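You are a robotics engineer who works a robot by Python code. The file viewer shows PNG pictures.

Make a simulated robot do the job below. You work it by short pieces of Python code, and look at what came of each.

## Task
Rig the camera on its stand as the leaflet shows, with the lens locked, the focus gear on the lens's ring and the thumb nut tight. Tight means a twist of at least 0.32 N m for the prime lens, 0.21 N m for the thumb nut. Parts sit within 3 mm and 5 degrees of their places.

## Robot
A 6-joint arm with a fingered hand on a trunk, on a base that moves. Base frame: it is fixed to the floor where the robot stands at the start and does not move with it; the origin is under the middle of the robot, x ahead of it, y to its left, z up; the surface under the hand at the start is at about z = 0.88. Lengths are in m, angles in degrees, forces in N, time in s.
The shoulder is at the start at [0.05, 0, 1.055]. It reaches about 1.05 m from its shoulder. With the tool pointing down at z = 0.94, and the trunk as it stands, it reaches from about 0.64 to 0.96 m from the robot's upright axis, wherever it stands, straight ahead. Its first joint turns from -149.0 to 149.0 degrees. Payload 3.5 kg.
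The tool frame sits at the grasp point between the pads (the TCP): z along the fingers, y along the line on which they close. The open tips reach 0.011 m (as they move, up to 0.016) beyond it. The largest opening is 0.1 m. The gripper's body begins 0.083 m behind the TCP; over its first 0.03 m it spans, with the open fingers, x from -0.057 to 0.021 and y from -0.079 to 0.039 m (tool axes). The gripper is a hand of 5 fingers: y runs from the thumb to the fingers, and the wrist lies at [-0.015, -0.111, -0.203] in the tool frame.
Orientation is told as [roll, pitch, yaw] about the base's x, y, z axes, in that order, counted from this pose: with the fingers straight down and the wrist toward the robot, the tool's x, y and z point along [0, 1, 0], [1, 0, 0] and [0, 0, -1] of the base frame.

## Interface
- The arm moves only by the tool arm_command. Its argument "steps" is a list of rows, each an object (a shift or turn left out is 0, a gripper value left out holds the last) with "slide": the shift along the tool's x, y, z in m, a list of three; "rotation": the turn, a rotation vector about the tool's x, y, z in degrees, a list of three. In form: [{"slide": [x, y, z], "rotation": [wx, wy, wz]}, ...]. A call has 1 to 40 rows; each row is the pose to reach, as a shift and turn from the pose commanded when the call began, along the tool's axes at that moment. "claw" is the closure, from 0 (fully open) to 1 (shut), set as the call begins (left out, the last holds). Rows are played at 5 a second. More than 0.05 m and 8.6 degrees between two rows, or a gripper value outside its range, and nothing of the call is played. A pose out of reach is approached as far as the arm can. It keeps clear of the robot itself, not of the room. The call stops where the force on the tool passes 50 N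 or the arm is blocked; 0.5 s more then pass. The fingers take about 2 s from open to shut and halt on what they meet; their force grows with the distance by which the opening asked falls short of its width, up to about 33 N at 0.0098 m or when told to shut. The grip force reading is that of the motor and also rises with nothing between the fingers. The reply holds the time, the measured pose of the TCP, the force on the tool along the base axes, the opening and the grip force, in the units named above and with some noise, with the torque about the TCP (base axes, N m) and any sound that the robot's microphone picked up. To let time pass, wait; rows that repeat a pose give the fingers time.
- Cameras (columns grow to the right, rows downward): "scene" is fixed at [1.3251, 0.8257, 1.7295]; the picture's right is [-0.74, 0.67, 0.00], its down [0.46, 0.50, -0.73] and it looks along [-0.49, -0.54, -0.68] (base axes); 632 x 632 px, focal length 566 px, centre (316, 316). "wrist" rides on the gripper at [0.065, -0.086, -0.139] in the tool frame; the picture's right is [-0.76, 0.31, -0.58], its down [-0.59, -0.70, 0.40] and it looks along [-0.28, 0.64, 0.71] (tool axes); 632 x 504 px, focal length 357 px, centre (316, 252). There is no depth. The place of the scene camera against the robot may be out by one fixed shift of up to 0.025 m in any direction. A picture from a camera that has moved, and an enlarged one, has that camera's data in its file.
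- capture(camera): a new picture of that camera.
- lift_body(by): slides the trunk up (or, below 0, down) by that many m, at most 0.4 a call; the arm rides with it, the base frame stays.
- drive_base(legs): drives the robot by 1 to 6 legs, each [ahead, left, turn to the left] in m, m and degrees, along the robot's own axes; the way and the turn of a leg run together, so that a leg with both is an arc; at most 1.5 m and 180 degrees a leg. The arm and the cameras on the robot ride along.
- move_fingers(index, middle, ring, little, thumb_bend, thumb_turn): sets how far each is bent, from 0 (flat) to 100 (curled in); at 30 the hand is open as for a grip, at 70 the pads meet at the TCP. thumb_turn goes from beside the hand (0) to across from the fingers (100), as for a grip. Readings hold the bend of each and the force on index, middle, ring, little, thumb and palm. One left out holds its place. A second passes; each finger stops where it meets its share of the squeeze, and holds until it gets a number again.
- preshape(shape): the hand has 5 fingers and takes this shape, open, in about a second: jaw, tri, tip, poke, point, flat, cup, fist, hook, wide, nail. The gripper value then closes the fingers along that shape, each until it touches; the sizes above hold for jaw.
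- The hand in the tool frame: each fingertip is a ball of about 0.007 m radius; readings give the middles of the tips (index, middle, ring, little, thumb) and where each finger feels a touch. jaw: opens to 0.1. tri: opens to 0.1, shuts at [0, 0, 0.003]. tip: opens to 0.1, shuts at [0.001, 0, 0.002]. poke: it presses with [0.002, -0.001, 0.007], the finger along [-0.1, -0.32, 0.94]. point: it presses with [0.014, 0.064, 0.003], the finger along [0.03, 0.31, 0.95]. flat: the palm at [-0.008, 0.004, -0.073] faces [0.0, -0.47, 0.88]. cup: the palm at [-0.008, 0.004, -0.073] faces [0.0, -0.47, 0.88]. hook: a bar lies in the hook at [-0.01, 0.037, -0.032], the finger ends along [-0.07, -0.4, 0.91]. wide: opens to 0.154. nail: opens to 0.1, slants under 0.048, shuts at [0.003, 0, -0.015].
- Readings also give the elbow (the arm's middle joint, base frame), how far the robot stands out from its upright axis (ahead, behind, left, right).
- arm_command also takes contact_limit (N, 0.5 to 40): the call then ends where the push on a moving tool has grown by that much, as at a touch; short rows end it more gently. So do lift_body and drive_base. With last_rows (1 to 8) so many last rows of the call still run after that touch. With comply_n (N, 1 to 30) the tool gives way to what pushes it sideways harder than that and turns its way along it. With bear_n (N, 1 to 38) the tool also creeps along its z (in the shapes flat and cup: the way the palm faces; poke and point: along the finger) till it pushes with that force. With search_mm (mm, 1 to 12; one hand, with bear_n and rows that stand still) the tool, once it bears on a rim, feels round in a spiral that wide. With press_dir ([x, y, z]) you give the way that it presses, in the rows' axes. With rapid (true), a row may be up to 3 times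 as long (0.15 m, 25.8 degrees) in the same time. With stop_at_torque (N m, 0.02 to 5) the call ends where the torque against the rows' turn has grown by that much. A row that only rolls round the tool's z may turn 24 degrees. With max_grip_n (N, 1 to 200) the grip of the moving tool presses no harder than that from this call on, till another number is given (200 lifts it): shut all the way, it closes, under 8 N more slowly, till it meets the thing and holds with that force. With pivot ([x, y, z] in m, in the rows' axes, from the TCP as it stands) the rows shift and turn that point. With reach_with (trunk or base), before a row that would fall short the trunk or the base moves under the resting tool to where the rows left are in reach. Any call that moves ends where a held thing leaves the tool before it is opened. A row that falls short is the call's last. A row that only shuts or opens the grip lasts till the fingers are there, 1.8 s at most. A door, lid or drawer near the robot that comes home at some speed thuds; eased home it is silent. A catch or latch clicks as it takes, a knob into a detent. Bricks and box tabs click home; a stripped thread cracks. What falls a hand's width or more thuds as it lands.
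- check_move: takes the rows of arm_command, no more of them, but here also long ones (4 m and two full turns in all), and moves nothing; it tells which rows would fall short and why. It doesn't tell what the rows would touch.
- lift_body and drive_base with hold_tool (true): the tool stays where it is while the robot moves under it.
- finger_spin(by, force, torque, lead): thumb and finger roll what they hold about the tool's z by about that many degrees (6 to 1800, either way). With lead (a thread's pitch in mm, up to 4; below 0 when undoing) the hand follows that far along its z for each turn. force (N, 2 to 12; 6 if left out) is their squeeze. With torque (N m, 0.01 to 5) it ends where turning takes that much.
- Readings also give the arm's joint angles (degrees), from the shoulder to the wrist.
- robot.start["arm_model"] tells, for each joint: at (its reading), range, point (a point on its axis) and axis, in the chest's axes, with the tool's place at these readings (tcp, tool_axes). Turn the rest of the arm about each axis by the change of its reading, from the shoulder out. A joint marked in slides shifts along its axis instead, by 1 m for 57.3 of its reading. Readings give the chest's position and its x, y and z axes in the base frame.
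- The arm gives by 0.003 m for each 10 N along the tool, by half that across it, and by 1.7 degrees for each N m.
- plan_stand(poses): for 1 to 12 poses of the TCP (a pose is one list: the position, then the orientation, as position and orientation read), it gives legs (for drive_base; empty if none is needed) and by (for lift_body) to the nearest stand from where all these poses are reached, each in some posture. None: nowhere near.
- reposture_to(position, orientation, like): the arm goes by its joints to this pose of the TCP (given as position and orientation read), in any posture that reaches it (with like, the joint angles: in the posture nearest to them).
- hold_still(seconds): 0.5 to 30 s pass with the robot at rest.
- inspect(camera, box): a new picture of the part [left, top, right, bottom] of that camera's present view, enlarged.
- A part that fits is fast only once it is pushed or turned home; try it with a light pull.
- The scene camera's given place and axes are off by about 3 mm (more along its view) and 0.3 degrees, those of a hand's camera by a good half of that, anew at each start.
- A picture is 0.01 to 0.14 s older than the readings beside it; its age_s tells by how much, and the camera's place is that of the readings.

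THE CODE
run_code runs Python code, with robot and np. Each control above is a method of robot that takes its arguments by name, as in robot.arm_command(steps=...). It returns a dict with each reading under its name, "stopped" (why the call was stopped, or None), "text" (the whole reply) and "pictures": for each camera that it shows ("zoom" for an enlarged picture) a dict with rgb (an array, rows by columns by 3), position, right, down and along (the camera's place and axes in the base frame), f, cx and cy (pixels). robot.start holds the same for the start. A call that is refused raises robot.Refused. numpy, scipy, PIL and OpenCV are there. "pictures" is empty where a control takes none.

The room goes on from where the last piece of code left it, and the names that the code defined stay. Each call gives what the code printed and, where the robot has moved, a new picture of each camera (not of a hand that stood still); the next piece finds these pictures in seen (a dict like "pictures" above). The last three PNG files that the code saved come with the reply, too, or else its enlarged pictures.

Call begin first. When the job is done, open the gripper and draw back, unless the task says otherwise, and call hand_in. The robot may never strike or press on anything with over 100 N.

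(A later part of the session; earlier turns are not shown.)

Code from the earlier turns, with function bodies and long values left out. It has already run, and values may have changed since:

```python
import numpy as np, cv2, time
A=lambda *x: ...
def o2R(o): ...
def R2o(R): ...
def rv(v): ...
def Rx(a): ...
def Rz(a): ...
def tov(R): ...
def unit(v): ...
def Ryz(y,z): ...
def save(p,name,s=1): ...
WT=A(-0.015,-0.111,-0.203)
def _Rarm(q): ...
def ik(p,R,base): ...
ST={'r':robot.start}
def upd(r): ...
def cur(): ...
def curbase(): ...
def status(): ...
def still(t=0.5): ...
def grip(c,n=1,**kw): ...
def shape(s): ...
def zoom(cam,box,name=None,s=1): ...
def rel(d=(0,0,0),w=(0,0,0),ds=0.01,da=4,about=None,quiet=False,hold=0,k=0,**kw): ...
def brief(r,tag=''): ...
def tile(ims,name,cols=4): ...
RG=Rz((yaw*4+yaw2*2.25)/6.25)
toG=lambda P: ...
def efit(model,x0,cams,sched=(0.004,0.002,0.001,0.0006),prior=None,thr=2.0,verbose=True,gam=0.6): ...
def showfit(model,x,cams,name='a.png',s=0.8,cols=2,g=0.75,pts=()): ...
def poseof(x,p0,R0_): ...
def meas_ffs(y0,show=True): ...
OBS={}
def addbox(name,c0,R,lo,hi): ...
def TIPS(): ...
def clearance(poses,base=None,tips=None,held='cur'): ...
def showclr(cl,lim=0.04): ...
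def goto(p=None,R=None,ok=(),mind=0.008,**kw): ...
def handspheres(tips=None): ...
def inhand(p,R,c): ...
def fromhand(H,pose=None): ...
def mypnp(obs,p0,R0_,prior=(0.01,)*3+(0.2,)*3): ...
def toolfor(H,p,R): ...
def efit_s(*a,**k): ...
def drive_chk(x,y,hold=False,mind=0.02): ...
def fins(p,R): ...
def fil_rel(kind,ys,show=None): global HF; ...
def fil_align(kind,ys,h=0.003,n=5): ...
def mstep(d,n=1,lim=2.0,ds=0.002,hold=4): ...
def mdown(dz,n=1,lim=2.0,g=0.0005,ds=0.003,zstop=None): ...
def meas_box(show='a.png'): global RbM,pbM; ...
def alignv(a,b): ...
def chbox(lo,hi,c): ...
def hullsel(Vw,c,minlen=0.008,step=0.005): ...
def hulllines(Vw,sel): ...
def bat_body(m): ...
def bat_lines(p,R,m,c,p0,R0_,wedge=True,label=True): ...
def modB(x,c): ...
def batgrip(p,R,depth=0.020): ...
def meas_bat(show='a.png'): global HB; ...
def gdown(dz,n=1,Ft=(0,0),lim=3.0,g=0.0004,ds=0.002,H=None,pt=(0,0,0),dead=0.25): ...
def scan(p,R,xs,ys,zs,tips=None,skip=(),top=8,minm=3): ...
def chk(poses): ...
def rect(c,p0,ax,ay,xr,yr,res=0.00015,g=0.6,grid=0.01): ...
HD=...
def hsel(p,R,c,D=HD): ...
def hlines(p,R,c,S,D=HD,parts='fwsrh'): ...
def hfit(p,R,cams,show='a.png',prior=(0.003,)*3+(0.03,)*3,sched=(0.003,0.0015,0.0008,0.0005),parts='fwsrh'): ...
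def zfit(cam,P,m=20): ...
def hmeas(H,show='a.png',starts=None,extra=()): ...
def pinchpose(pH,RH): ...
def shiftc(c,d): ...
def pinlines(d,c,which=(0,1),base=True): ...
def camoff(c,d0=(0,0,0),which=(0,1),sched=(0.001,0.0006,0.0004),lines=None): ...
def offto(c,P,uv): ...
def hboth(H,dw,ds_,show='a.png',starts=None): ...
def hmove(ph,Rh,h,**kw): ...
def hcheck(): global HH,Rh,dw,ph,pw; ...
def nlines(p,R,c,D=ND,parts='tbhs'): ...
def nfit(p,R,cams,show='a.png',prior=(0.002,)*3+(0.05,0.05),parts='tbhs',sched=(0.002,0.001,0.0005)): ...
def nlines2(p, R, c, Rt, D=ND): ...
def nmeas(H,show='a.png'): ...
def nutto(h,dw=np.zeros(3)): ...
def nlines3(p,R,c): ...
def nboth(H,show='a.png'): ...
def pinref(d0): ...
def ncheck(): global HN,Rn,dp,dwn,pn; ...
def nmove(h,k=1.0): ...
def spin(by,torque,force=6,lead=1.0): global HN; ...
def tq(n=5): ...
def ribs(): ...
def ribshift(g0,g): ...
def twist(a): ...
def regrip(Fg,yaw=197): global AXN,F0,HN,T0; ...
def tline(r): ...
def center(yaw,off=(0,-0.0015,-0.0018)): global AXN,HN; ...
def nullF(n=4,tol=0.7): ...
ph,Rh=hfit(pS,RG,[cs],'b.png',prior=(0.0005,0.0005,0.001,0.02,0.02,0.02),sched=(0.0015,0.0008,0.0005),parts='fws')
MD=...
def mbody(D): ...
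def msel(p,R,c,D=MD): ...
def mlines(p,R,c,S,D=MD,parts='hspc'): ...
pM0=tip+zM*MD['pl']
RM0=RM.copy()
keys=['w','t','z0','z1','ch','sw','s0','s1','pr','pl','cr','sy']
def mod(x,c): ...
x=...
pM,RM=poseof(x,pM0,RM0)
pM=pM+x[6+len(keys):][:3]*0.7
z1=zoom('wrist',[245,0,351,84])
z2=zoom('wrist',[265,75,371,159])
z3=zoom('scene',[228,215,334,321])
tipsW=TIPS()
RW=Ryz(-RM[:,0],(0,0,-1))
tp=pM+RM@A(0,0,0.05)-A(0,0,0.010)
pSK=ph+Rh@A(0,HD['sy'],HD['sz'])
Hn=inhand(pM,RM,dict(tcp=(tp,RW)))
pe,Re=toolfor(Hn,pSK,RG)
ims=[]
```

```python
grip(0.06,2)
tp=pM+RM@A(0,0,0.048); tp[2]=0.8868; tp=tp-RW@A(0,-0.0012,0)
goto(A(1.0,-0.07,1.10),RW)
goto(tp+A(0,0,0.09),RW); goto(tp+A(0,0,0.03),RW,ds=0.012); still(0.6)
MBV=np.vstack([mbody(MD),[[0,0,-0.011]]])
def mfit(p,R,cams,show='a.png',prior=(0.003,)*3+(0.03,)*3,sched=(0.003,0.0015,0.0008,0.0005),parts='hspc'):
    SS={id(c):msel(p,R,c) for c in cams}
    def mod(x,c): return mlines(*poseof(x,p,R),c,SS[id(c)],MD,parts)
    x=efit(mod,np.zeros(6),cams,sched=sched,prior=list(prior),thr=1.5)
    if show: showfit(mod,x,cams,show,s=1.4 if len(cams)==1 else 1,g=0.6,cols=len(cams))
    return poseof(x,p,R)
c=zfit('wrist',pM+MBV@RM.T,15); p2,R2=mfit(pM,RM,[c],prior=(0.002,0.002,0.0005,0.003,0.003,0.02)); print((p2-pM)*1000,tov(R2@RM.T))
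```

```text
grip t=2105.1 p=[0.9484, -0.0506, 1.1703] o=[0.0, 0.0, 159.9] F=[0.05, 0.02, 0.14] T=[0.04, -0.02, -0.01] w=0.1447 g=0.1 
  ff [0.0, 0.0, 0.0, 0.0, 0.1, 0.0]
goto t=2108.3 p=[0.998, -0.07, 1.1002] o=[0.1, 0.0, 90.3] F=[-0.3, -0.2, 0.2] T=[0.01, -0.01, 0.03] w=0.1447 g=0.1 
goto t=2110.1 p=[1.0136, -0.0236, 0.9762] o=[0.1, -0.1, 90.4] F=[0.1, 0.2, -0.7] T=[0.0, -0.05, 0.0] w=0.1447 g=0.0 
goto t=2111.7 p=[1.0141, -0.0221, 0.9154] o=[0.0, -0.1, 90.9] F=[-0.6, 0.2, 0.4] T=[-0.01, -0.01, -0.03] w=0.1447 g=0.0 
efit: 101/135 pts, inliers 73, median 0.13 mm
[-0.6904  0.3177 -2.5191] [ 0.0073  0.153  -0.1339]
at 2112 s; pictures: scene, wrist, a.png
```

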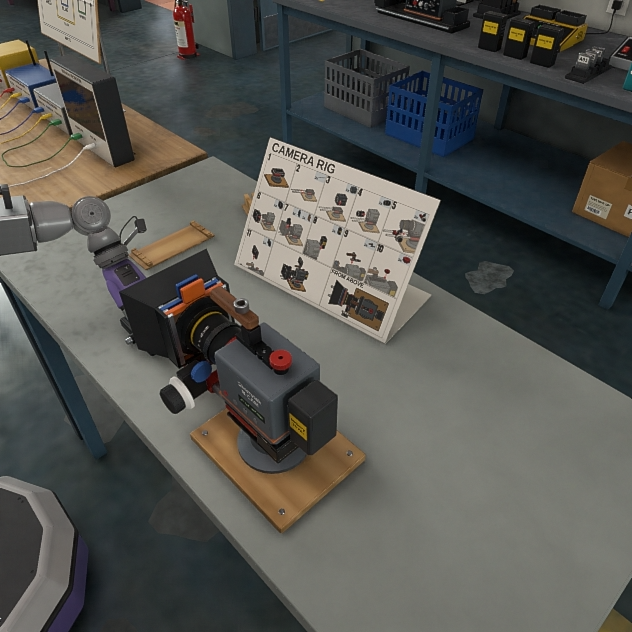

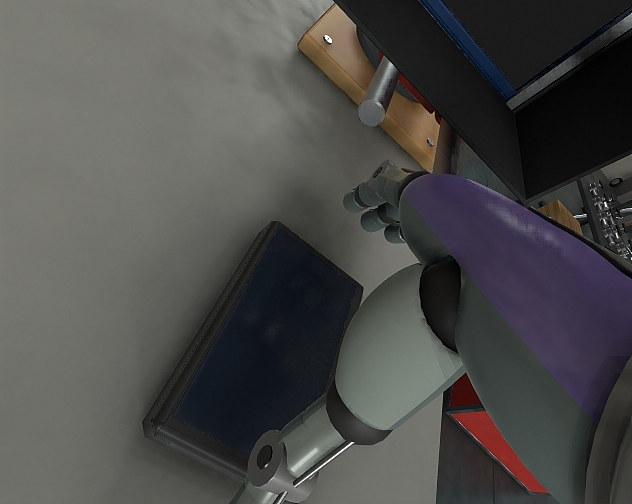

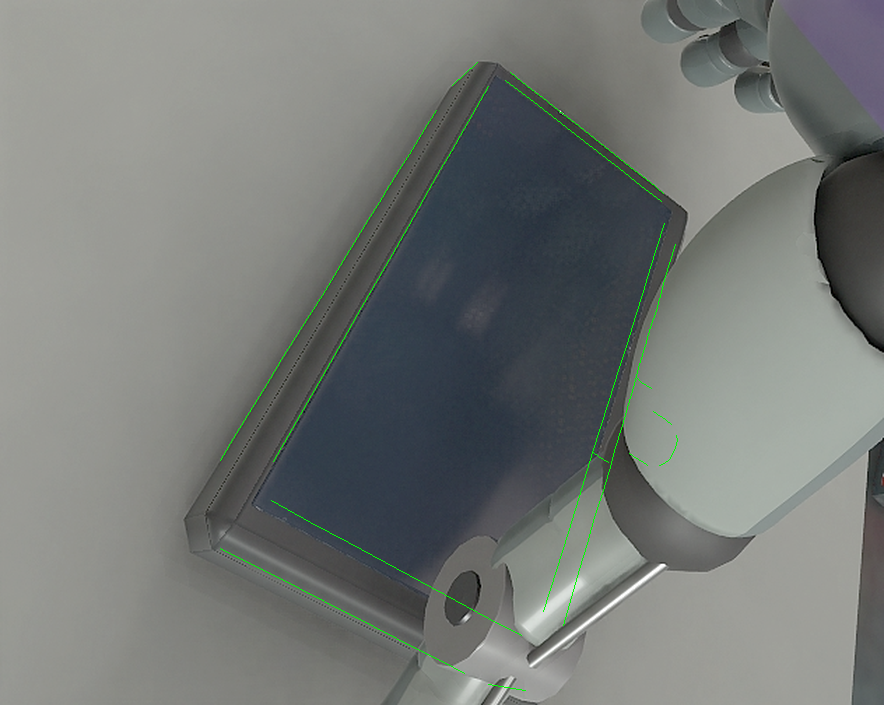

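```python
def occl(P,c,pose,tips=None,grow=0.003):
    S=handspheres(tips); S=S[:54] if c['cam']=='wrist' else S; p,R=pose; Cs=p+S[:,:3]@R.T-c['position']; D=P-c['position']; L=np.linalg.norm(D,axis=1); U=D/L[:,None]
    t=U@Cs.T; d2=(Cs**2).sum(1)[None]-t**2; r=S[:,3]+grow
    ok=np.ones(len(S),bool)
    if c['cam']=='wrist': ok[50:]=False
    return ((d2<r[None]**2)&(t>0)&(t<L[:,None])&ok[None]).any(1)
def mmodel(p,R,cams,parts='hspc'):
    out={}
    for c in cams:
        S=msel(p,R,c); L=mlines(p,R,c,S,MD,parts); keep=[]
        for i,l in enumerate(L):
            v=~occl(l,c,cur()); j=np.where(v)[0]
            for run in np.split(j,np.where(np.diff(j)>1)[0]+1):
                if len(run)>=3: keep.append((i,run))
        out[id(c)]=(S,keep)
    def f(p,R,c):
        S,keep=out[id(c)]; L=mlines(p,R,c,S,MD,parts); return [L[i][j] for i,j in keep]
    return f
def mfit(p,R,cams,show='a.png',prior=(0.003,)*3+(0.03,)*3,sched=(0.0012,0.0008,0.0005),parts='hspc'):
    f=mmodel(p,R,cams,parts); mod=lambda x,c:f(*poseof(x,p,R),c)
    x=efit(mod,np.zeros(6),cams,sched=sched,prior=list(prior),thr=1.2)
    if show: showfit(mod,x,cams,show,s=1.4 if len(cams)==1 else 1,g=0.6,cols=len(cams))
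    return poseof(x,p,R)
SCN=dict(A=A(-MD['sw'],MD['sy'],MD['s1']),B=A(-MD['sw'],MD['sy'],MD['s0']),C=A(MD['sw'],MD['sy'],MD['s0']),D=A(MD['sw'],MD['sy'],MD['s1']))
res=mypnp([(c,SCN['A'],A(497,77)/1.4),(c,SCN['B'],A(671,210)/1.4),(c,SCN['D'],A(253,505)/1.4)],pM,RM,prior=(0.003,0.003,0.002,0.003,0.003,0.02)); print(res)
p2,R2=mfit(res[0],res[1],[c],prior=(0.002,0.002,0.002,0.003,0.003,0.02)); print((p2-pM)*1000,tov(R2@RM.T))
```

```text
pnp res px 1.0499999999999998
(array([ 1.0616, -0.0258,  0.8892]), array([[ 0.0131,  0.0013, -0.9999],
       [-0.9999,  0.0007, -0.0131],
       [ 0.0007,  1.    ,  0.0014]]))
efit: 70/70 pts, inliers 66, median 0.06 mm
[-1.1002 -1.8652 -0.0656] [ 0.0474  0.0587 -0.0763]
at 2112 s; pictures: a.png
```

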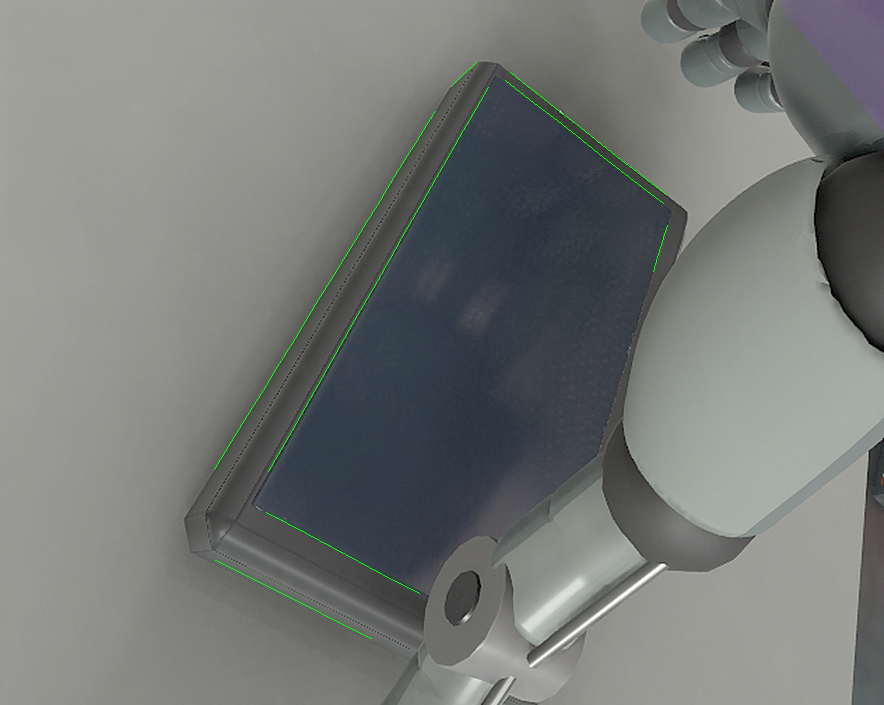

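```python
RW=Ryz(-R2[:,0],(0,0,-1)); tp=p2+R2@A(0,0,0.048); tp[2]=p2[2]-0.003; tp=tp-RW@A(0,-0.0008,0); print(tp)
goto(tp+A(0,0,0.008),RW,ds=0.005,ok=('monitor','table'),contact_limit=3); goto(tp,RW,ds=0.003,ok=('monitor','table'),contact_limit=3); brief(still(0.6))
grip(0.15,2,max_grip_n=5); print(TIPS()*1000)
grip(0.33,4,max_grip_n=6); print(TIPS()*1000)
grip(0.33,4,max_grip_n=18); print(TIPS()*1000)
c=zfit('wrist',pM+MBV@RM.T,15); p3,R3=mfit(p2,R2,[c],sched=(0.002,0.001,0.0005)); print((p3-p2)*1000,tov(R3@R2.T))
```

```text
[ 1.0131 -0.0259  0.887 ]
goto t=2114.0 p=[1.0136, -0.026, 0.894] o=[0.0, -0.1, 90.9] F=[0.1, -0.5, 0.0] T=[0.01, -0.02, 0.0] w=0.1447 g=0.0 
goto t=2116.1 p=[1.0121, -0.0265, 0.8897] o=[0.0, 0.1, 90.4] F=[-1.2, -0.9, 1.3] T=[-0.08, -0.02, 0.0] w=0.1445 g=0.1 touch: [-, -, -, -, [-0.0012, -0.0627, -0.0151]] | stopped in row 5: the force on the tool changed by as much as was asked; the commanded pose now lies on the row's line, as far along as the tool got
 t=2116.7 p=[1.0121, -0.0265, 0.8897] o=[0.0, 0.0, 90.4] F=[-0.12, -0.77, 1.67] T=[-0.09, 0.02, -0.01] w=0.1445 g=0.0 touch: [-, -, -, -, [-0.0011, -0.0626, -0.015]]
grip t=2118.3 p=[1.0133, -0.0258, 0.8903] o=[0.0, 0.2, 90.5] F=[0.01, -1.2, 2.31] T=[-0.03, -0.02, 0.01] w=0.1347 g=4.8 touch: [[0.0059, 0.0637, -0.0144], -, [-0.0277, 0.0642, -0.0139], -, [-0.0008, -0.0614, -0.0142]]
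  ff [1.8, 0.0, 1.7, 0.0, 5.0, 0.0]
[[  5.8  71.4 -10.9]
 [-10.7  73.3  -7.4]
 [-26.9  71.7  -8.5]
 [-44.   63.9 -28.1]
 [ -0.6 -78.3  -8.5]]
grip t=2119.6 p=[1.0133, -0.0259, 0.8903] o=[-0.1, 0.3, 90.5] F=[-0.31, -1.42, 4.25] T=[-0.14, 0.02, -0.03] w=0.135 g=4.7 touch: [[0.0057, 0.0646, -0.0151], -, [-0.0283, 0.0647, -0.015], -, [-0.002, -0.0612, -0.0141]]
  ff [2.0, 0.1, 1.0, 0.1, 5.3, 0.0]
[[  5.8  71.4 -10.9]
 [-11.3  72.1  -6.9]
 [-26.8  71.9 -10.2]
 [-43.9  63.  -27.6]
 [ -0.6 -78.3  -8.5]]
grip t=2120.6 p=[1.0133, -0.0258, 0.8904] o=[-0.1, 0.2, 90.5] F=[-0.27, -1.86, 4.83] T=[-0.11, -0.02, 0.07] w=0.1351 g=4.8 touch: [[0.0055, 0.0643, -0.0139], -, [-0.0274, 0.064, -0.0142], -, [-0.0012, -0.0602, -0.0138]]
  ff [1.5, 0.0, 2.2, 0.0, 5.2, 0.1]
[[  5.8  71.4 -10.9]
 [-11.3  72.1  -6.9]
 [-26.9  71.7  -9. ]
 [-43.9  63.  -27.6]
 [ -0.6 -78.3  -8.5]]
efit: 56/64 pts, inliers 46, median 0.03 mm
[0.3854 0.3531 3.3893] [ 0.6414 -3.0417  0.0771]
at 2121 s; pictures: scene, wrist, a.png
```

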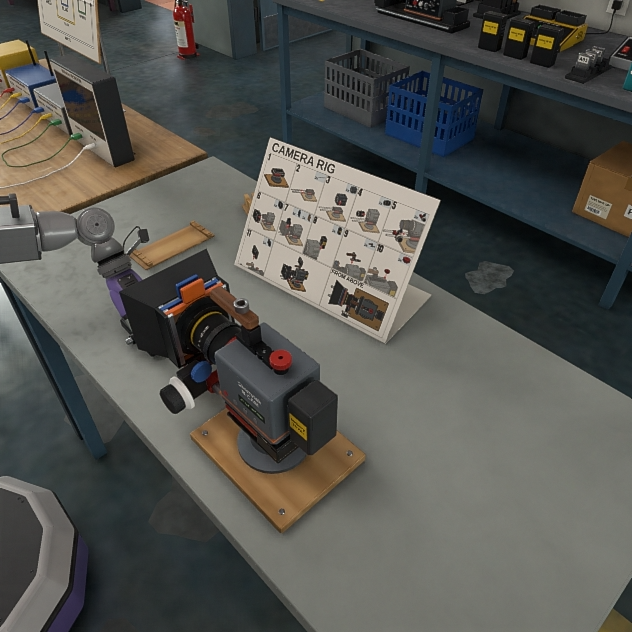

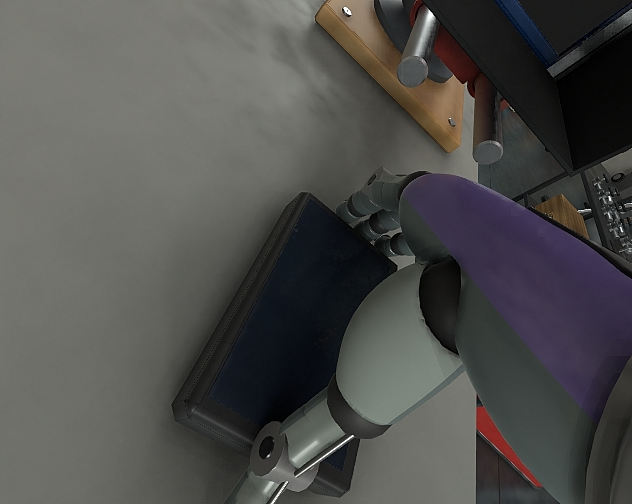

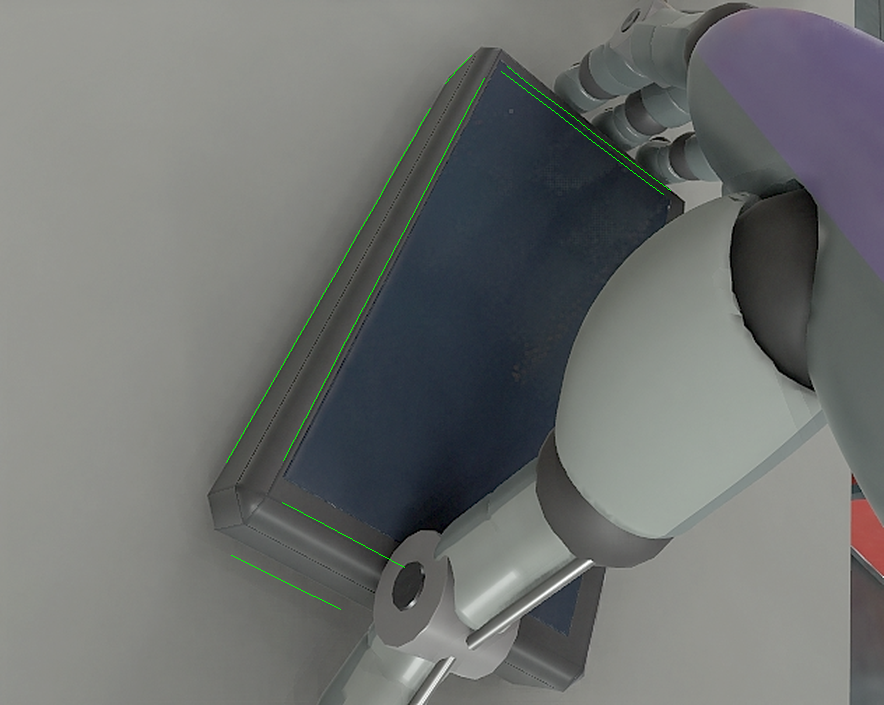

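```python
res=mypnp([(c,SCN['A'],A(499,62)/1.4),(c,SCN['B'],A(669,205)/1.4),(c,SCN['C'],A(568,636)/1.4),(c,SCN['D'],A(286,476)/1.4)],p2,R2,prior=(0.003,0.003,0.003,0.02,0.02,0.02))
p3,R3=mfit(res[0],res[1],[c]); print((p3-p2)*1000,tov(R3@R2.T))
p,R=cur(); r=ST['r']
for t in r['touch']:
    if t is not None: print(((p+R@A(t)-p3)@R3*1000).round(1))
print(((p+TIPS()@R.T-p3)@R3*1000).round(1))
grip(0.02,2); rel((0,0,0.012),ds=0.004)
```

```text
pnp res px 1.2000000000000002
efit: 62/63 pts, inliers 47, median 0.05 mm
[0.6557 3.098  0.1083] [ 0.116   0.1281 -0.094 ]
[-62.1  13.5  54.1]
[-61.8  14.   21.2]
[62.4 14.2 47.3]
[[-69.2  10.5  54.3]
 [-69.9   6.6  37.2]
 [-69.5   8.8  21.6]
 [-60.9  27.6   4.7]
 [ 80.5   9.   47.9]]
grip t=2122.8 p=[1.0129, -0.0254, 0.8906] o=[-0.1, 0.1, 90.6] F=[-0.2, -0.34, 0.49] T=[0.01, 0.01, 0.01] w=0.1507 g=0.1 
  ff [0.1, 0.1, 0.0, 0.1, 0.0, 0.0]
rel t=2123.8 p=[1.012, -0.0261, 0.9006] o=[0.0, 0.1, 90.5] F=[-0.5, 0.1, 0.4] T=[-0.01, -0.04, 0.0] w=0.1504 g=0.1
at 2124 s; pictures: scene, wrist, a.png
```

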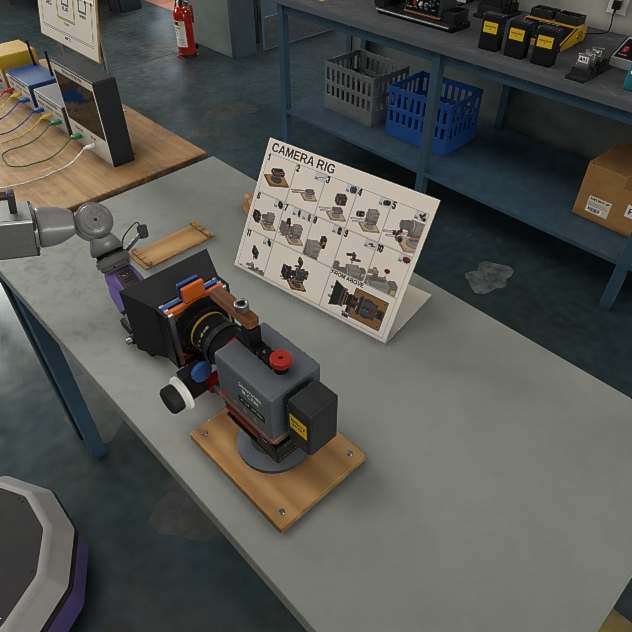

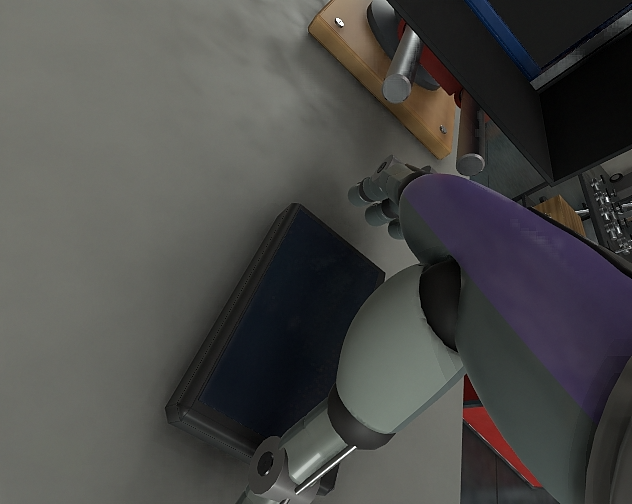

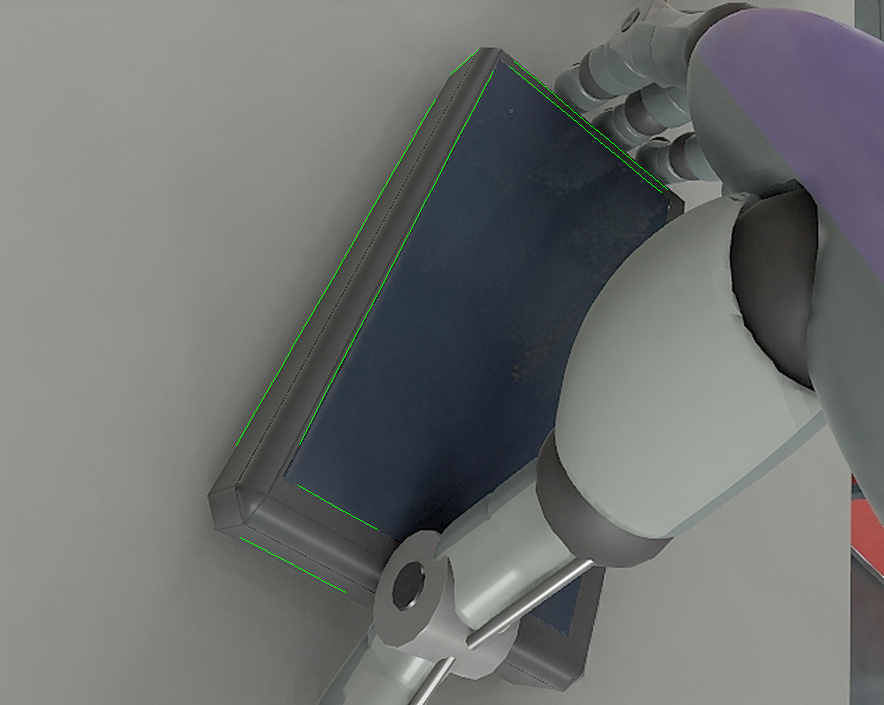

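```python
pM,RM=p3,R3
goto(A(1.0,-0.06,1.02),ok=('monitor',),ds=0.015)
shape('jaw'); grip(0.25,2,max_grip_n=6); tipsJ=TIPS(); print((tipsJ*1000).round(1),ST['r']['gripper_width'])
def h2pose(p,R,g,b,xt=0.025,d0=0.0085):
    Rt=Ryz((0,0,1),(0,-1,0))        # tool in monitor axes
    Rt=Rz(-g)@Rx(b)@Rt
    th=Rt@tipsJ[4]; mid=Rt@(tipsJ[:3].mean(0)+tipsJ[4])/2
    t=A(xt-th[0],MD['t']-d0,(MD['z0']+MD['z1'])/2-mid[2])
    return p+R@t,R@Rt,t,Rt
RF=Rz(-1.0)@RG
for g,b in((0,0),(10,4),(13,4),(16,4),(16,6),(20,5)):
    pe,Re,t,Rt=h2pose(pSK,RF,g,b); T_=t+tipsJ@Rt.T
    print(g,b,'depth',((MD['t']-T_[:,1])*1000).round(1),'x',(T_[:,0]*1000).round(0),'wrist',(toG(pe+Re@WT)*1000).round(0),showclr(clearance([(pe,Re)],A(1.72,0.6,180,1.15),tipsJ)))
pe,Re,t,Rt=h2pose(pSK,RF,15,5)
for y in np.arange(0.2,0.85,0.15): scan(pe,Re,np.arange(1.45,1.89,0.06),[y],(1.08,1.21),tipsJ,('hwood','hsock','battery','nut'),1)
tp,RJ,_,_=h2pose(pM,RM,15,5); print(tp,R2o(RJ))
for y in np.arange(-0.4,0.0,0.15): scan(tp,RJ,np.arange(1.45,1.89,0.06),[y],(1.21,),tipsJ,('table','monitor'),1)
```

```text
goto t=2126.5 p=[1.0002, -0.0599, 1.0179] o=[-0.1, 0.1, 90.5] F=[-0.2, -0.2, -0.2] T=[0.01, -0.01, 0.01] w=0.1504 g=0.1 
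grip t=2128.7 p=[1.0002, -0.0599, 1.0177] o=[-0.1, 0.1, 90.5] F=[0.03, 0.11, 0.11] T=[0.03, 0.04, 0.03] w=0.0747 g=0.1 
  ff [0.0, 0.0, 0.0, 0.0, 0.0, 0.0]
[[  5.6  43.5   3.4]
 [-11.5  44.7   4.1]
 [-27.1  45.9   1.3]
 [-43.   45.1 -15.9]
 [ -0.3 -45.2   3.2]] 0.0747
0 0 depth [11.9 12.6  9.8 -7.4 11.7] x [ 31.  14.  -2. -18.  25.] wrist [  12.  152. 1115.] {'battery': (-25, 'arm'), 'hsock': (6, 'finger4'), 'hwood': (8, 'finger4'), 'body': (11, 'wrist'), 'nut': (16, 'wrist'), 'hpost': (24, 'finger4'), 'pins': (28, 'wrist'), 'hfoot': (28, 'wrist')}
10 4 depth [ 15.8  13.6   8.2 -11.5   8.5] x [ 30.  13.  -2. -15.  25.] wrist [  49.  158. 1130.] {'battery': (-10, 'arm'), 'hsock': (6, 'finger4'), 'hwood': (11, 'finger4'), 'body': (22, 'wrist'), 'hpost': (28, 'finger4'), 'nut': (29, 'wrist')}
13 4 depth [ 16.   12.9   6.8 -13.6   8.5] x [ 29.  12.  -2. -14.  25.] wrist [  60.  156. 1130.] {'battery': (-6, 'arm'), 'hsock': (6, 'finger4'), 'hwood': (11, 'finger4'), 'body': (22, 'wrist'), 'hpost': (28, 'finger4'), 'nut': (31, 'wrist')}
16 4 depth [ 16.2  12.3   5.4 -15.6   8.5] x [ 29.  12.  -2. -13.  25.] wrist [  71.  154. 1130.] {'battery': (-1, 'arm'), 'hsock': (6, 'finger4'), 'hwood': (11, 'finger4'), 'body': (21, 'wrist'), 'hpost': (29, 'finger4'), 'nut': (33, 'wrist')}
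16 6 depth [ 17.7  13.7   6.9 -14.    6.9] x [ 28.  11.  -3. -13.  25.] wrist [  72.  157. 1137.] {'battery': (5, 'arm'), 'hsock': (6, 'finger4'), 'hwood': (11, 'finger4'), 'body': (27, 'wrist'), 'hpost': (29, 'finger4'), 'nut': (38, 'wrist')}
20 5 depth [ 17.2  12.1   4.2 -17.4   7.7] x [ 28.  11.  -2. -11.  25.] wrist [  86.  152. 1133.] {'hsock': (6, 'finger4'), 'battery': (10, 'arm'), 'hwood': (11, 'finger4'), 'body': (24, 'wrist'), 'hpost': (29, 'finger4'), 'nut': (39, 'wrist')}
   none
   none
   none
   none
   none
[ 1.0156 -0.0486  0.8935] [-15.1682   4.5491 179.1754]
   [  1.87  -0.4  180.     1.21] [  24.   82.    0.   17.   70. -111.   80.] 3.7 {}
   [  1.87  -0.25 180.     1.21] [  13.   82.    0.   15.   73. -101.   83.] 14.0 {}
   [  1.75  -0.1  180.     1.21] [  1.  80.   0.   7.  75. -89.  84.] 25.7 {}
at 2129 s; pictures: scene, wrist
```

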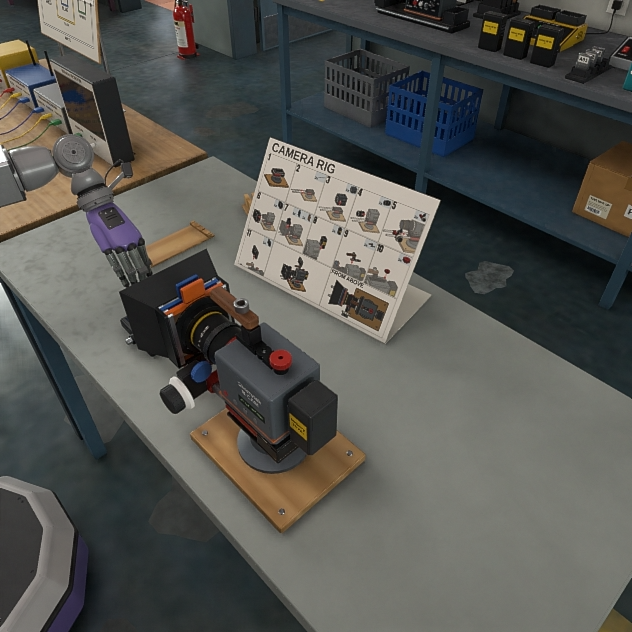

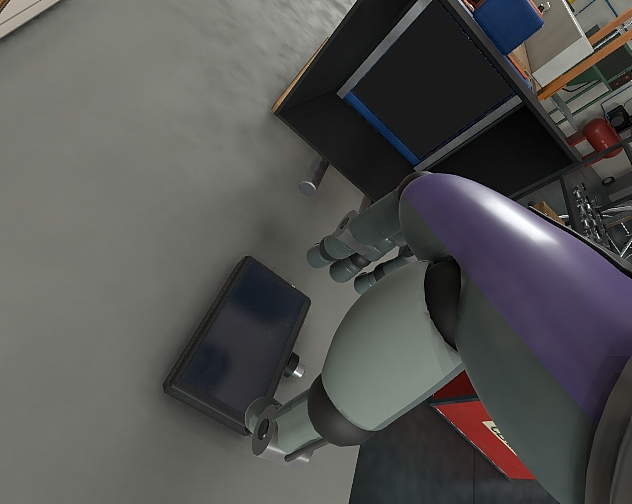

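```python
print(ST['r']['joint angles'],ik(*cur(),curbase()))
s_=open('lib1.py').read(); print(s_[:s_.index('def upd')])
```

```text
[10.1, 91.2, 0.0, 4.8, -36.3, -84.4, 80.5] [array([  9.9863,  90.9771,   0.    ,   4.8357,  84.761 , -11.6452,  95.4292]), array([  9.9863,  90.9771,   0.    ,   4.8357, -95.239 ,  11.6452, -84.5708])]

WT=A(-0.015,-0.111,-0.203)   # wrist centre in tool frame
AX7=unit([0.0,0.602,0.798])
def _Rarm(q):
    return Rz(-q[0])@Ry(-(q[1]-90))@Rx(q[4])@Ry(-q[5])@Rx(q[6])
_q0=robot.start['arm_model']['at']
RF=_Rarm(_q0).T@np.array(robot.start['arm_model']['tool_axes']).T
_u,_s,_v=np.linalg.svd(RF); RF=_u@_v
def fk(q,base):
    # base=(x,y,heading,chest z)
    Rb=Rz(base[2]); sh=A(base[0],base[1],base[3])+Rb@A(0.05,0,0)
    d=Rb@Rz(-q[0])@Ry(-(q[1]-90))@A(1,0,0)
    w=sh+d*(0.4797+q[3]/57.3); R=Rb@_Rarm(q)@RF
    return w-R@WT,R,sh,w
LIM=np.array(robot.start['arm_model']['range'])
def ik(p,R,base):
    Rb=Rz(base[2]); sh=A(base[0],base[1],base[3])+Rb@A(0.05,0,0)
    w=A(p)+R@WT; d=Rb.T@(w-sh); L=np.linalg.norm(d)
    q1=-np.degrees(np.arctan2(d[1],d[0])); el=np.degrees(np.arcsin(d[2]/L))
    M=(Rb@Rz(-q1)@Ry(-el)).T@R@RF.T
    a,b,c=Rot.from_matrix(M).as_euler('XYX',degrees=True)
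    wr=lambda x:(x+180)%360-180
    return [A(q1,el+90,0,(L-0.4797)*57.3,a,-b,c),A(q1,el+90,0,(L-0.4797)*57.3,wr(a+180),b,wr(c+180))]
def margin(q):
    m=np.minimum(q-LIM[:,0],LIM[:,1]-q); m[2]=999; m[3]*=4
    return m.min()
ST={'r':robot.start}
at 2129 s; pictures: none, as the robot has not moved
```

```python
RFIN=Rz(-1.0)@RG
_q0=robot.start['arm_model']['at']; RF=_Rarm(_q0).T@np.array(robot.start['arm_model']['tool_axes']).T; _u,_s,_v=np.linalg.svd(RF); RF=_u@_v
print(ST['r']['joint angles'],ik(*cur(),curbase())[0])
try: meas_box(); meas_ffs(-0.129)
except Exception as e: print('ERR',repr(e))
mute()
pe,Re,t,Rt=h2pose(pSK,RFIN,16,5)
for y in np.arange(0.2,0.85,0.15): scan(pe,Re,np.arange(1.45,1.89,0.06),[y],(1.08,1.21),tipsJ,('hwood','hsock','nut'),1)
tp,RJ,_,_=h2pose(pM,RM,16,5); print(tp,R2o(RJ))
for y in np.arange(-0.4,0.0,0.15): scan(tp,RJ,np.arange(1.45,1.89,0.06),[y],(1.21,),tipsJ,('table','monitor'),1)
print(OBS['battery'][2:])
```

```text
[10.1, 91.2, 0.0, 4.8, -36.3, -84.4, 80.5] [  9.9863  90.9771   0.       4.8357 -36.3231 -84.3351  80.4997]
  box 64 87 G [   0.6 -172.4 1052.6] rot [ 1.63  0.23 -1.11] clamp [  -0.  -183.   967.3]
efit: 59/90 pts, inliers 51, median 0.09 mm
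clamp [-0.0001 -0.1317  0.9667] [-0.8745  1.8698  0.4803] gear face [ 0.049  -0.1132  1.0211]
   [  1.75   0.2  180.     1.08] [ 27.  94.   0.  13. 123. -98. -80.] 17.3 {'battery': (2, 'arm'), 'body': (24, 'wrist'), 'hpost': (29, 'finger4')}
   [  1.69   0.35 180.     1.08] [ 17.  95.   0.   7. 122. -89. -85.] 26.3 {'battery': (2, 'arm'), 'body': (24, 'wrist'), 'hpost': (29, 'finger4')}
   [  1.69   0.5  180.     1.08] [  2.  95.   0.   5. 122. -76. -92.] 21.4 {'battery': (2, 'arm'), 'body': (24, 'wrist'), 'hpost': (29, 'finger4')}
   [  1.69   0.65 180.     1.08] [ -12.   95.    0.    6.  123.  -64. -101.] 24.4 {'battery': (2, 'arm'), 'body': (24, 'wrist'), 'hpost': (29, 'finger4')}
   [  1.63   0.8  180.     1.08] [ -28.   95.    0.    6.  128.  -51. -112.] 23.5 {'battery': (2, 'arm'), 'body': (24, 'wrist'), 'hpost': (29, 'finger4')}
[ 1.0156 -0.0486  0.8935] [-16.1711   4.5256 179.0912]
   [  1.63  -0.4  180.     1.21] [ 33.  79.   0.   5.   8. -44. -42.] 21.2 {}
   [  1.75  -0.25 180.     1.21] [ 15.  80.   0.   8.  -7. -45. -17.] 32.3 {}
   [  1.75  -0.1  180.     1.21] [  1.  80.   0.   7. -18. -47.   2.] 27.6 {}
(array([-0.03 ,  0.06 ,  1.008]), array([0.03 , 0.116, 1.105]))
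at 2129 s; pictures: a.png, m.png
```

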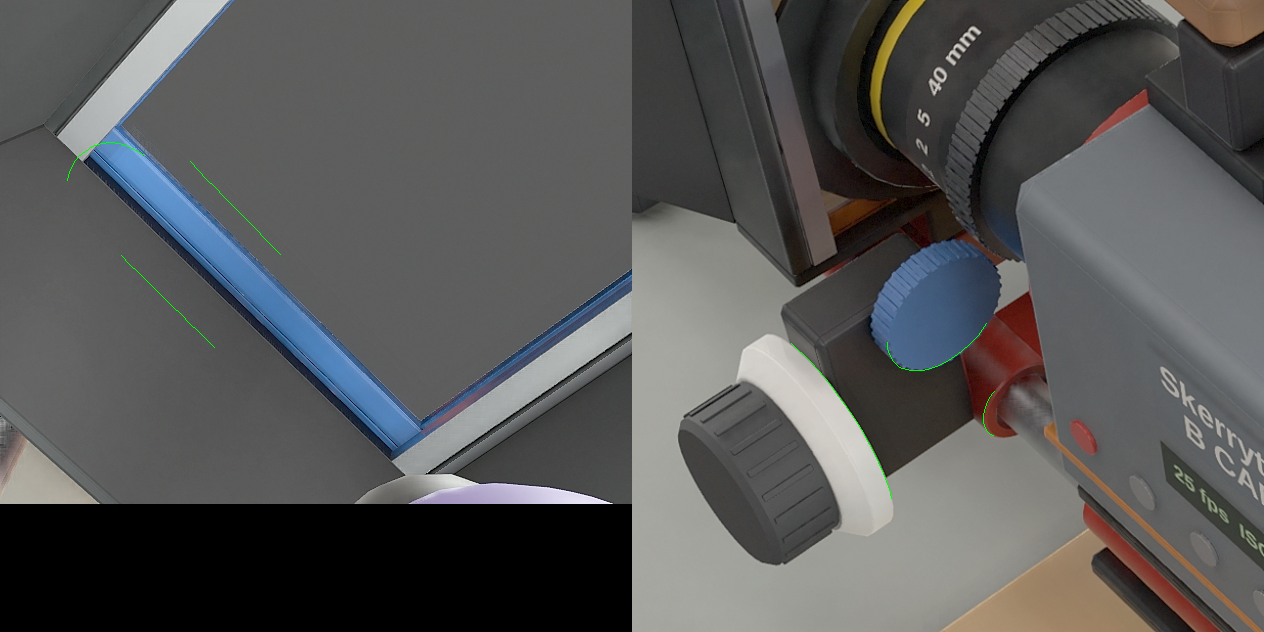

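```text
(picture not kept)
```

```python
addbox('monitor',pM,RM,(-0.0625,-0.012,0.008),(0.0625,0.012,0.0835)); addbox('mpin',pM,RM,(-0.0105,-0.0105,-0.011),(0.0105,0.0105,0.008))
grip(0.08,2)
goto(A(0.95,-0.10,1.04),o2R([0,0,135]))
drive_chk(1.74,-0.22)
goto(tp+A(0,-0.02,0.10),RJ); goto(tp+A(0,0,0.035),RJ,ds=0.012); still(0.6); print(status())
c=zfit('wrist',pM+MBV@RM.T,15); p2,R2=mfit(pM,RM,[c],prior=(0.002,0.002,0.001,0.003,0.003,0.02),sched=(0.003,0.0015,0.0008,0.0005)); print((p2-pM)*1000,tov(R2@RM.T))
```

```text
grip t=2129.7 p=[1.0002, -0.0599, 1.0177] o=[-0.1, 0.1, 90.5] F=[-0.11, -0.07, 0.09] T=[-0.01, 0.0, -0.02] w=0.0919 g=0.0 
  ff [0.0, 0.0, 0.1, 0.1, 0.0, 0.0]
goto t=2132.0 p=[0.9506, -0.1003, 1.0398] o=[0.1, 0.2, 134.9] F=[0.1, 0.8, 0.4] T=[0.01, 0.01, 0.02] w=0.0919 g=0.0 
  drive clr {}
drive t=2133.4 p=[1.0696, -0.0467, 1.0389] o=[0.2, 0.2, 134.8] F=[-0.1, -0.8, 0.2] T=[0.0, 0.0, 0.03] w=0.0919 g=0.0 
  base [  1.7378  -0.2211 179.5      1.2105]
goto t=2136.5 p=[1.0155, -0.0686, 0.9938] o=[-16.3, 4.7, 179.1] F=[-1.1, 0.0, 0.2] T=[0.0, -0.02, 0.03] w=0.0919 g=0.1 
goto t=2138.5 p=[1.0161, -0.0487, 0.9291] o=[-16.3, 4.6, 178.9] F=[0.5, -0.3, -0.7] T=[-0.01, 0.01, 0.02] w=0.0919 g=0.1 
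q [12.0, 82.9, 0.0, 6.7, -8.6, -48.1, -13.8] base [  1.7377  -0.2211 179.5      1.2105] ff [0.0, 0.0, 0.0, 0.1, 0.0, 0.0] bend [34.0, 33.0, 33.0, 33.0, 33.0, 98.0] jaw
None
efit: 67/68 pts, inliers 65, median 0.05 mm
[0.363  0.4066 2.3456] [-0.0184 -0.6811 -0.2078]
at 2139 s; pictures: scene, wrist, a.png
```

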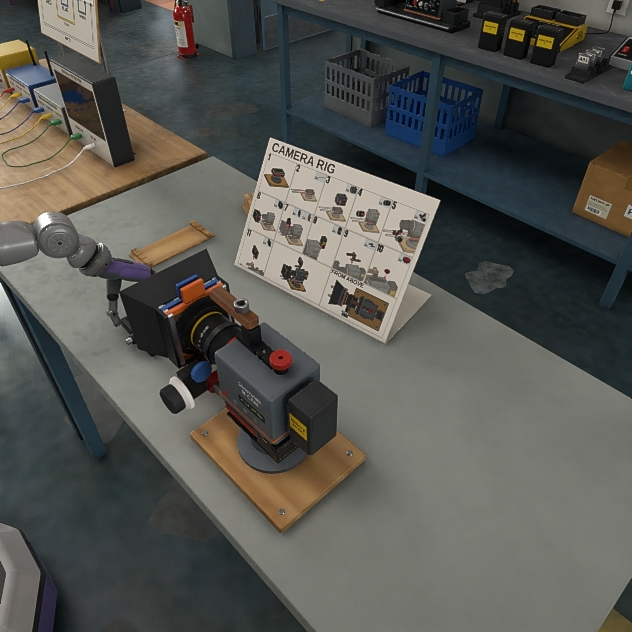

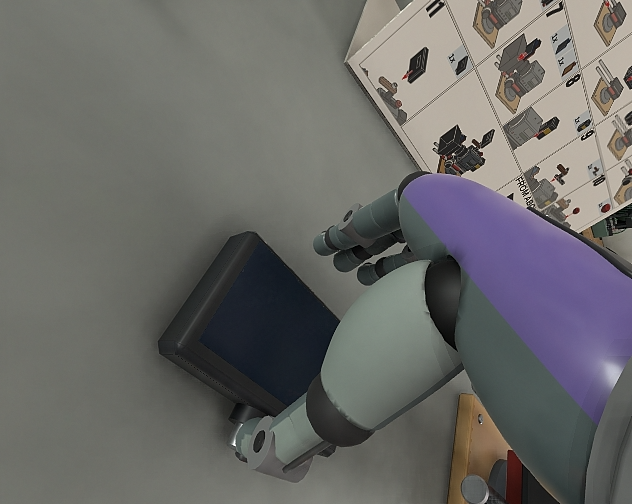

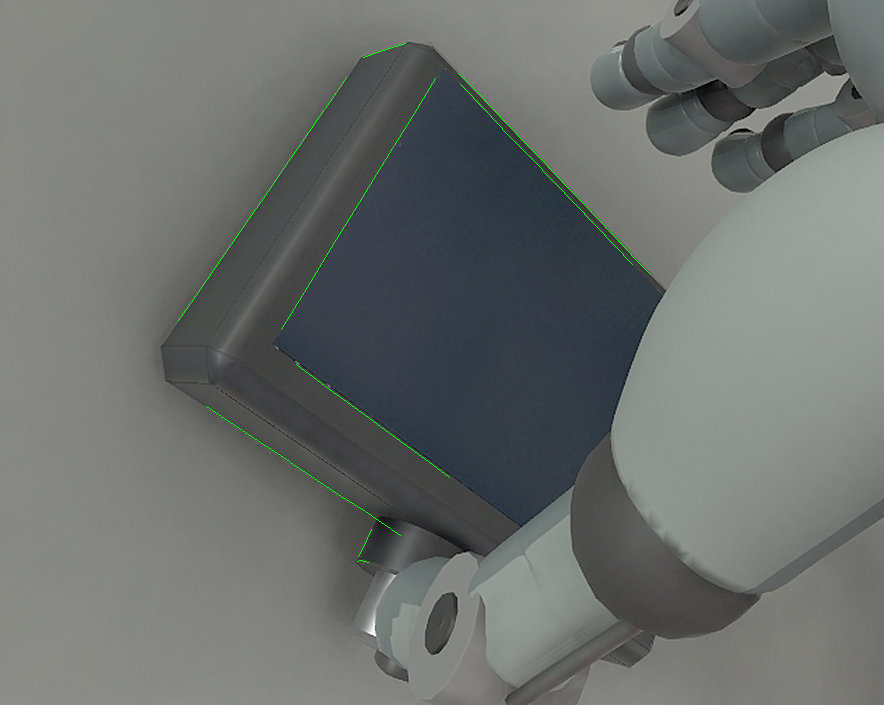

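```python
xM=unit(R2[:,0]*A(1,1,0)); RM=np.array([xM,[0,0,1],np.cross(xM,[0,0,1])]).T; pM=p2.copy(); pM[2]=0.892
tp,RJ,t,Rt=h2pose(pM,RM,15,4,xt=0.025,d0=0.0085); print(tp,((MD['t']-(t+tipsJ@Rt.T)[:,1])*1000).round(1))
goto(tp+A(0,0,0.008),RJ,ds=0.005,ok=('monitor','mpin','table'),contact_limit=3); goto(tp,RJ,ds=0.003,ok=('monitor','mpin','table'),contact_limit=2); brief(still(0.6))
def shw():
    p,R=cur(); r=ST['r']
    print('   touch',[None if t is None else ((p+R@A(t)-pM)@RM*1000).round(0).tolist() for t in r.get('touch',[])]); print('   tips',((p+TIPS()@R.T-pM)@RM*1000).round(0).tolist())
grip(0.22,2,max_grip_n=5); shw()
grip(0.45,4,max_grip_n=6); shw()
grip(0.45,4,max_grip_n=20); shw()
```

```text
[ 1.0159 -0.0483  0.8952] [ 16.2  12.5   5.8 -14.9   8.5]
goto t=2141.0 p=[1.0154, -0.047, 0.9049] o=[-15.2, 3.9, 179.6] F=[-1.5, 0.1, 0.0] T=[0.03, 0.02, -0.01] w=0.0919 g=0.1 
goto t=2142.2 p=[1.0154, -0.0489, 0.8958] o=[-14.9, 3.5, 179.1] F=[-0.1, -0.1, 0.2] T=[-0.02, 0.03, 0.01] w=0.0919 g=0.1 
 t=2142.8 p=[1.0154, -0.0489, 0.8959] o=[-14.9, 3.5, 179.1] F=[0.08, 0.02, 0.15] T=[0.01, -0.01, 0.0] w=0.0919 g=0.0 
grip t=2144.4 p=[1.0152, -0.049, 0.8959] o=[-14.9, 3.5, 179.1] F=[-0.24, -0.14, 0.12] T=[-0.03, 0.06, 0.0] w=0.0753 g=1.3 touch: [[0.0068, 0.0361, -0.0128], [-0.0113, 0.0373, 0.0039], -, -, [0.0005, -0.039, 0.0031]]
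  ff [2.2, 0.4, 0.0, 0.1, 1.8, 0.0]
   touch [[35.0, 12.0, 84.0], [13.0, 1.0, 84.0], None, None, [27.0, 3.0, 8.0]]
   tips [[30.0, -4.0, 93.0], [14.0, -0.0, 90.0], [-1.0, 7.0, 90.0], [-13.0, 26.0, 87.0], [27.0, 3.0, 1.0]]
grip t=2145.3 p=[1.0154, -0.0489, 0.8957] o=[-14.8, 3.6, 179.0] F=[-0.1, 0.31, 0.05] T=[-0.01, -0.04, 0.03] w=0.0698 g=5.6 touch: [[0.0072, 0.0361, -0.0131], [-0.0109, 0.0367, 0.0041], -, -, [0.0, -0.0392, 0.0033]]
  ff [4.2, 2.2, 0.0, 0.0, 6.5, 0.0]
   touch [[35.0, 12.0, 84.0], [14.0, 0.0, 83.0], None, None, [26.0, 3.0, 7.0]]
   tips [[29.0, -3.0, 91.0], [13.0, -0.0, 89.0], [-1.0, 7.0, 91.0], [-12.0, 25.0, 84.0], [26.0, 3.0, 3.0]]
grip t=2146.2 p=[1.0152, -0.0491, 0.8961] o=[-14.9, 3.7, 179.2] F=[0.16, -0.31, 0.21] T=[-0.07, -0.08, 0.03] w=0.0696 g=20.3 touch: [[0.0072, 0.0348, -0.0135], [-0.0114, 0.0374, 0.0036], [-0.0272, 0.0374, 0.0011], -, [0.0004, -0.0396, 0.0027]]
  ff [15.6, 5.3, 1.0, 0.1, 20.8, 0.0]
   touch [[36.0, 13.0, 83.0], [13.0, 1.0, 84.0], [-1.0, 8.0, 84.0], None, [27.0, 4.0, 7.0]]
   tips [[30.0, -3.0, 90.0], [13.0, 1.0, 89.0], [-1.0, 7.0, 88.0], [-12.0, 26.0, 85.0], [26.0, 3.0, 3.0]]
at 2146 s; pictures: scene, wrist
```

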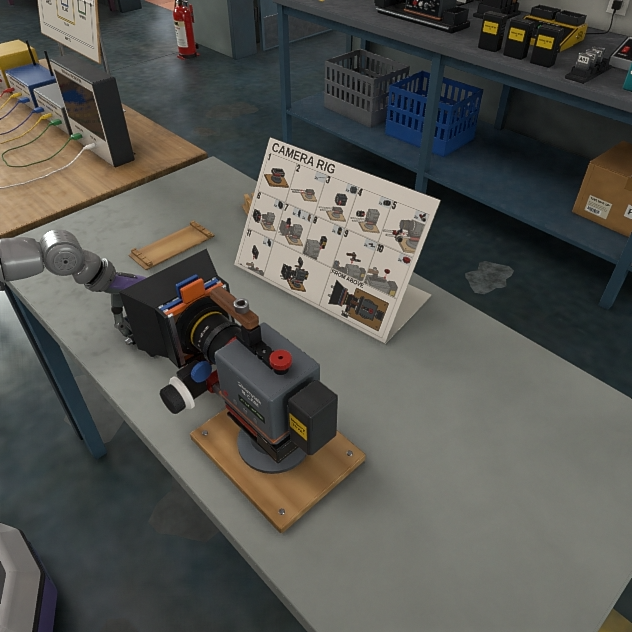

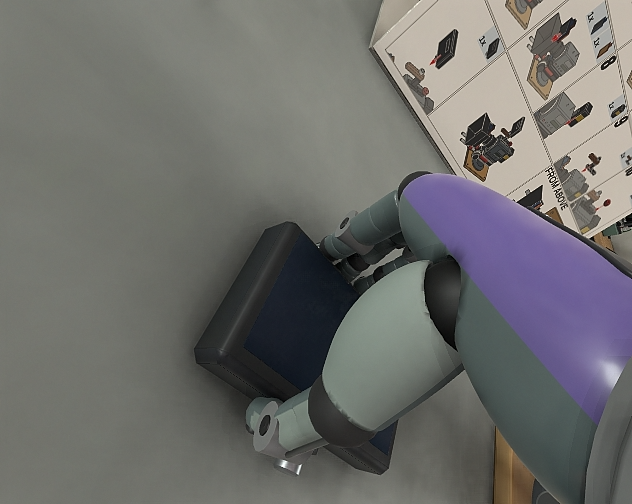

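```python
c=zfit('wrist',pM+MBV@RM.T,15); p3,R3=mfit(pM,RM,[c],sched=(0.002,0.001,0.0005),show=None); HM0=inhand(p3,R3,c); print((p3-pM)*1000,tov(R3@RM.T))
GP=A(0.027,0.004,0.046)
def mmeas(H,show='a.png',starts=None):
    p,R=fromhand(H); c=zfit('wrist',p+MBV@R.T,m=25); p,R=fromhand(H,c['tcp']); best=None
    for w in (starts or [(0,0,0),(0,0,2),(0,0,-2),(0,2,0),(0,-2,0),(2,0,0),(-2,0,0),(0,0,4),(0,0,-4),(0,4,0),(0,-4,0),(0,0,7),(0,0,-7)]):
        Rs=R@rv(w); ps=p+R@GP-Rs@GP; f=mmodel(ps,Rs,[c]); mod=lambda x,k,f=f,ps=ps,Rs=Rs:f(*poseof(x,ps,Rs),k)
        try: x,n,N=efit_s(mod,np.zeros(6),[c],sched=(0.002,0.0012,0.0008,0.0005),prior=[0.002]*3+[0.03]*3,thr=1.2)
        except Exception as e: continue
        if best is None or n/N>best[0]/best[1]: best=(n,N,poseof(x,ps,Rs),mod,x)
        if n>0.88*N: break
    if show: showfit(best[3],best[4],[c],show,s=1.2,g=0.6,cols=1)
    H2=inhand(*best[2],c); print(f'  mon {best[0]}/{best[1]} change',((H2[0]-H[0])*1000).round(1),tov(H[1].T@H2[1]).round(1),'total',tov(HM0[1].T@H2[1]).round(1),'grip pt',((H2[0]+H2[1]@GP)*1000).round(1)); return H2
rel((0,0,0.007),ds=0.002); HM=HM0
for i in range(2):
    r=still(1.2); print(r['mean force'],r['torque'],r['finger forces']); HM=mmeas(HM)
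```

```text
efit: 50/59 pts, inliers 39, median 0.10 mm
[-0.0339  1.0578 -1.1029] [ 0.1862 -0.3314  0.3317]
rel t=2147.7 p=[1.0161, -0.0488, 0.9024] o=[-14.8, 3.5, 179.1] F=[-1.0, 0.4, -2.2] T=[-0.04, 0.01, 0.0] w=0.0688 g=20.5 touch: [[0.0077, 0.0352, -0.0128], [-0.0108, 0.0377, 0.0039], [-0.0269, 0.0366, 0.0012], -, [0.0001, -0.0393, 0.0035]]
[-0.06, 0.0, -2.01] [-0.07, 0.01, -0.03] [14.9, 4.9, 1.6, 0.0, 21.2, 0.1]
  mon 44/55 change [ 2.4 -0.9  0.8] [-1.3  0.2  0.2] total [-1.3  0.2  0.2] grip pt [ 2.7 -2.2  1.3]
[-0.3, 0.12, -2.08] [-0.03, 0.03, 0.01] [14.9, 5.0, 1.5, 0.0, 21.0, 0.0]
  mon 51/60 change [-0. -0.  0.] [ 0.5 -0.1  0.1] total [-0.8  0.1  0.4] grip pt [ 2.7 -2.1  1.6]
at 2150 s; pictures: scene, wrist, a.png
```

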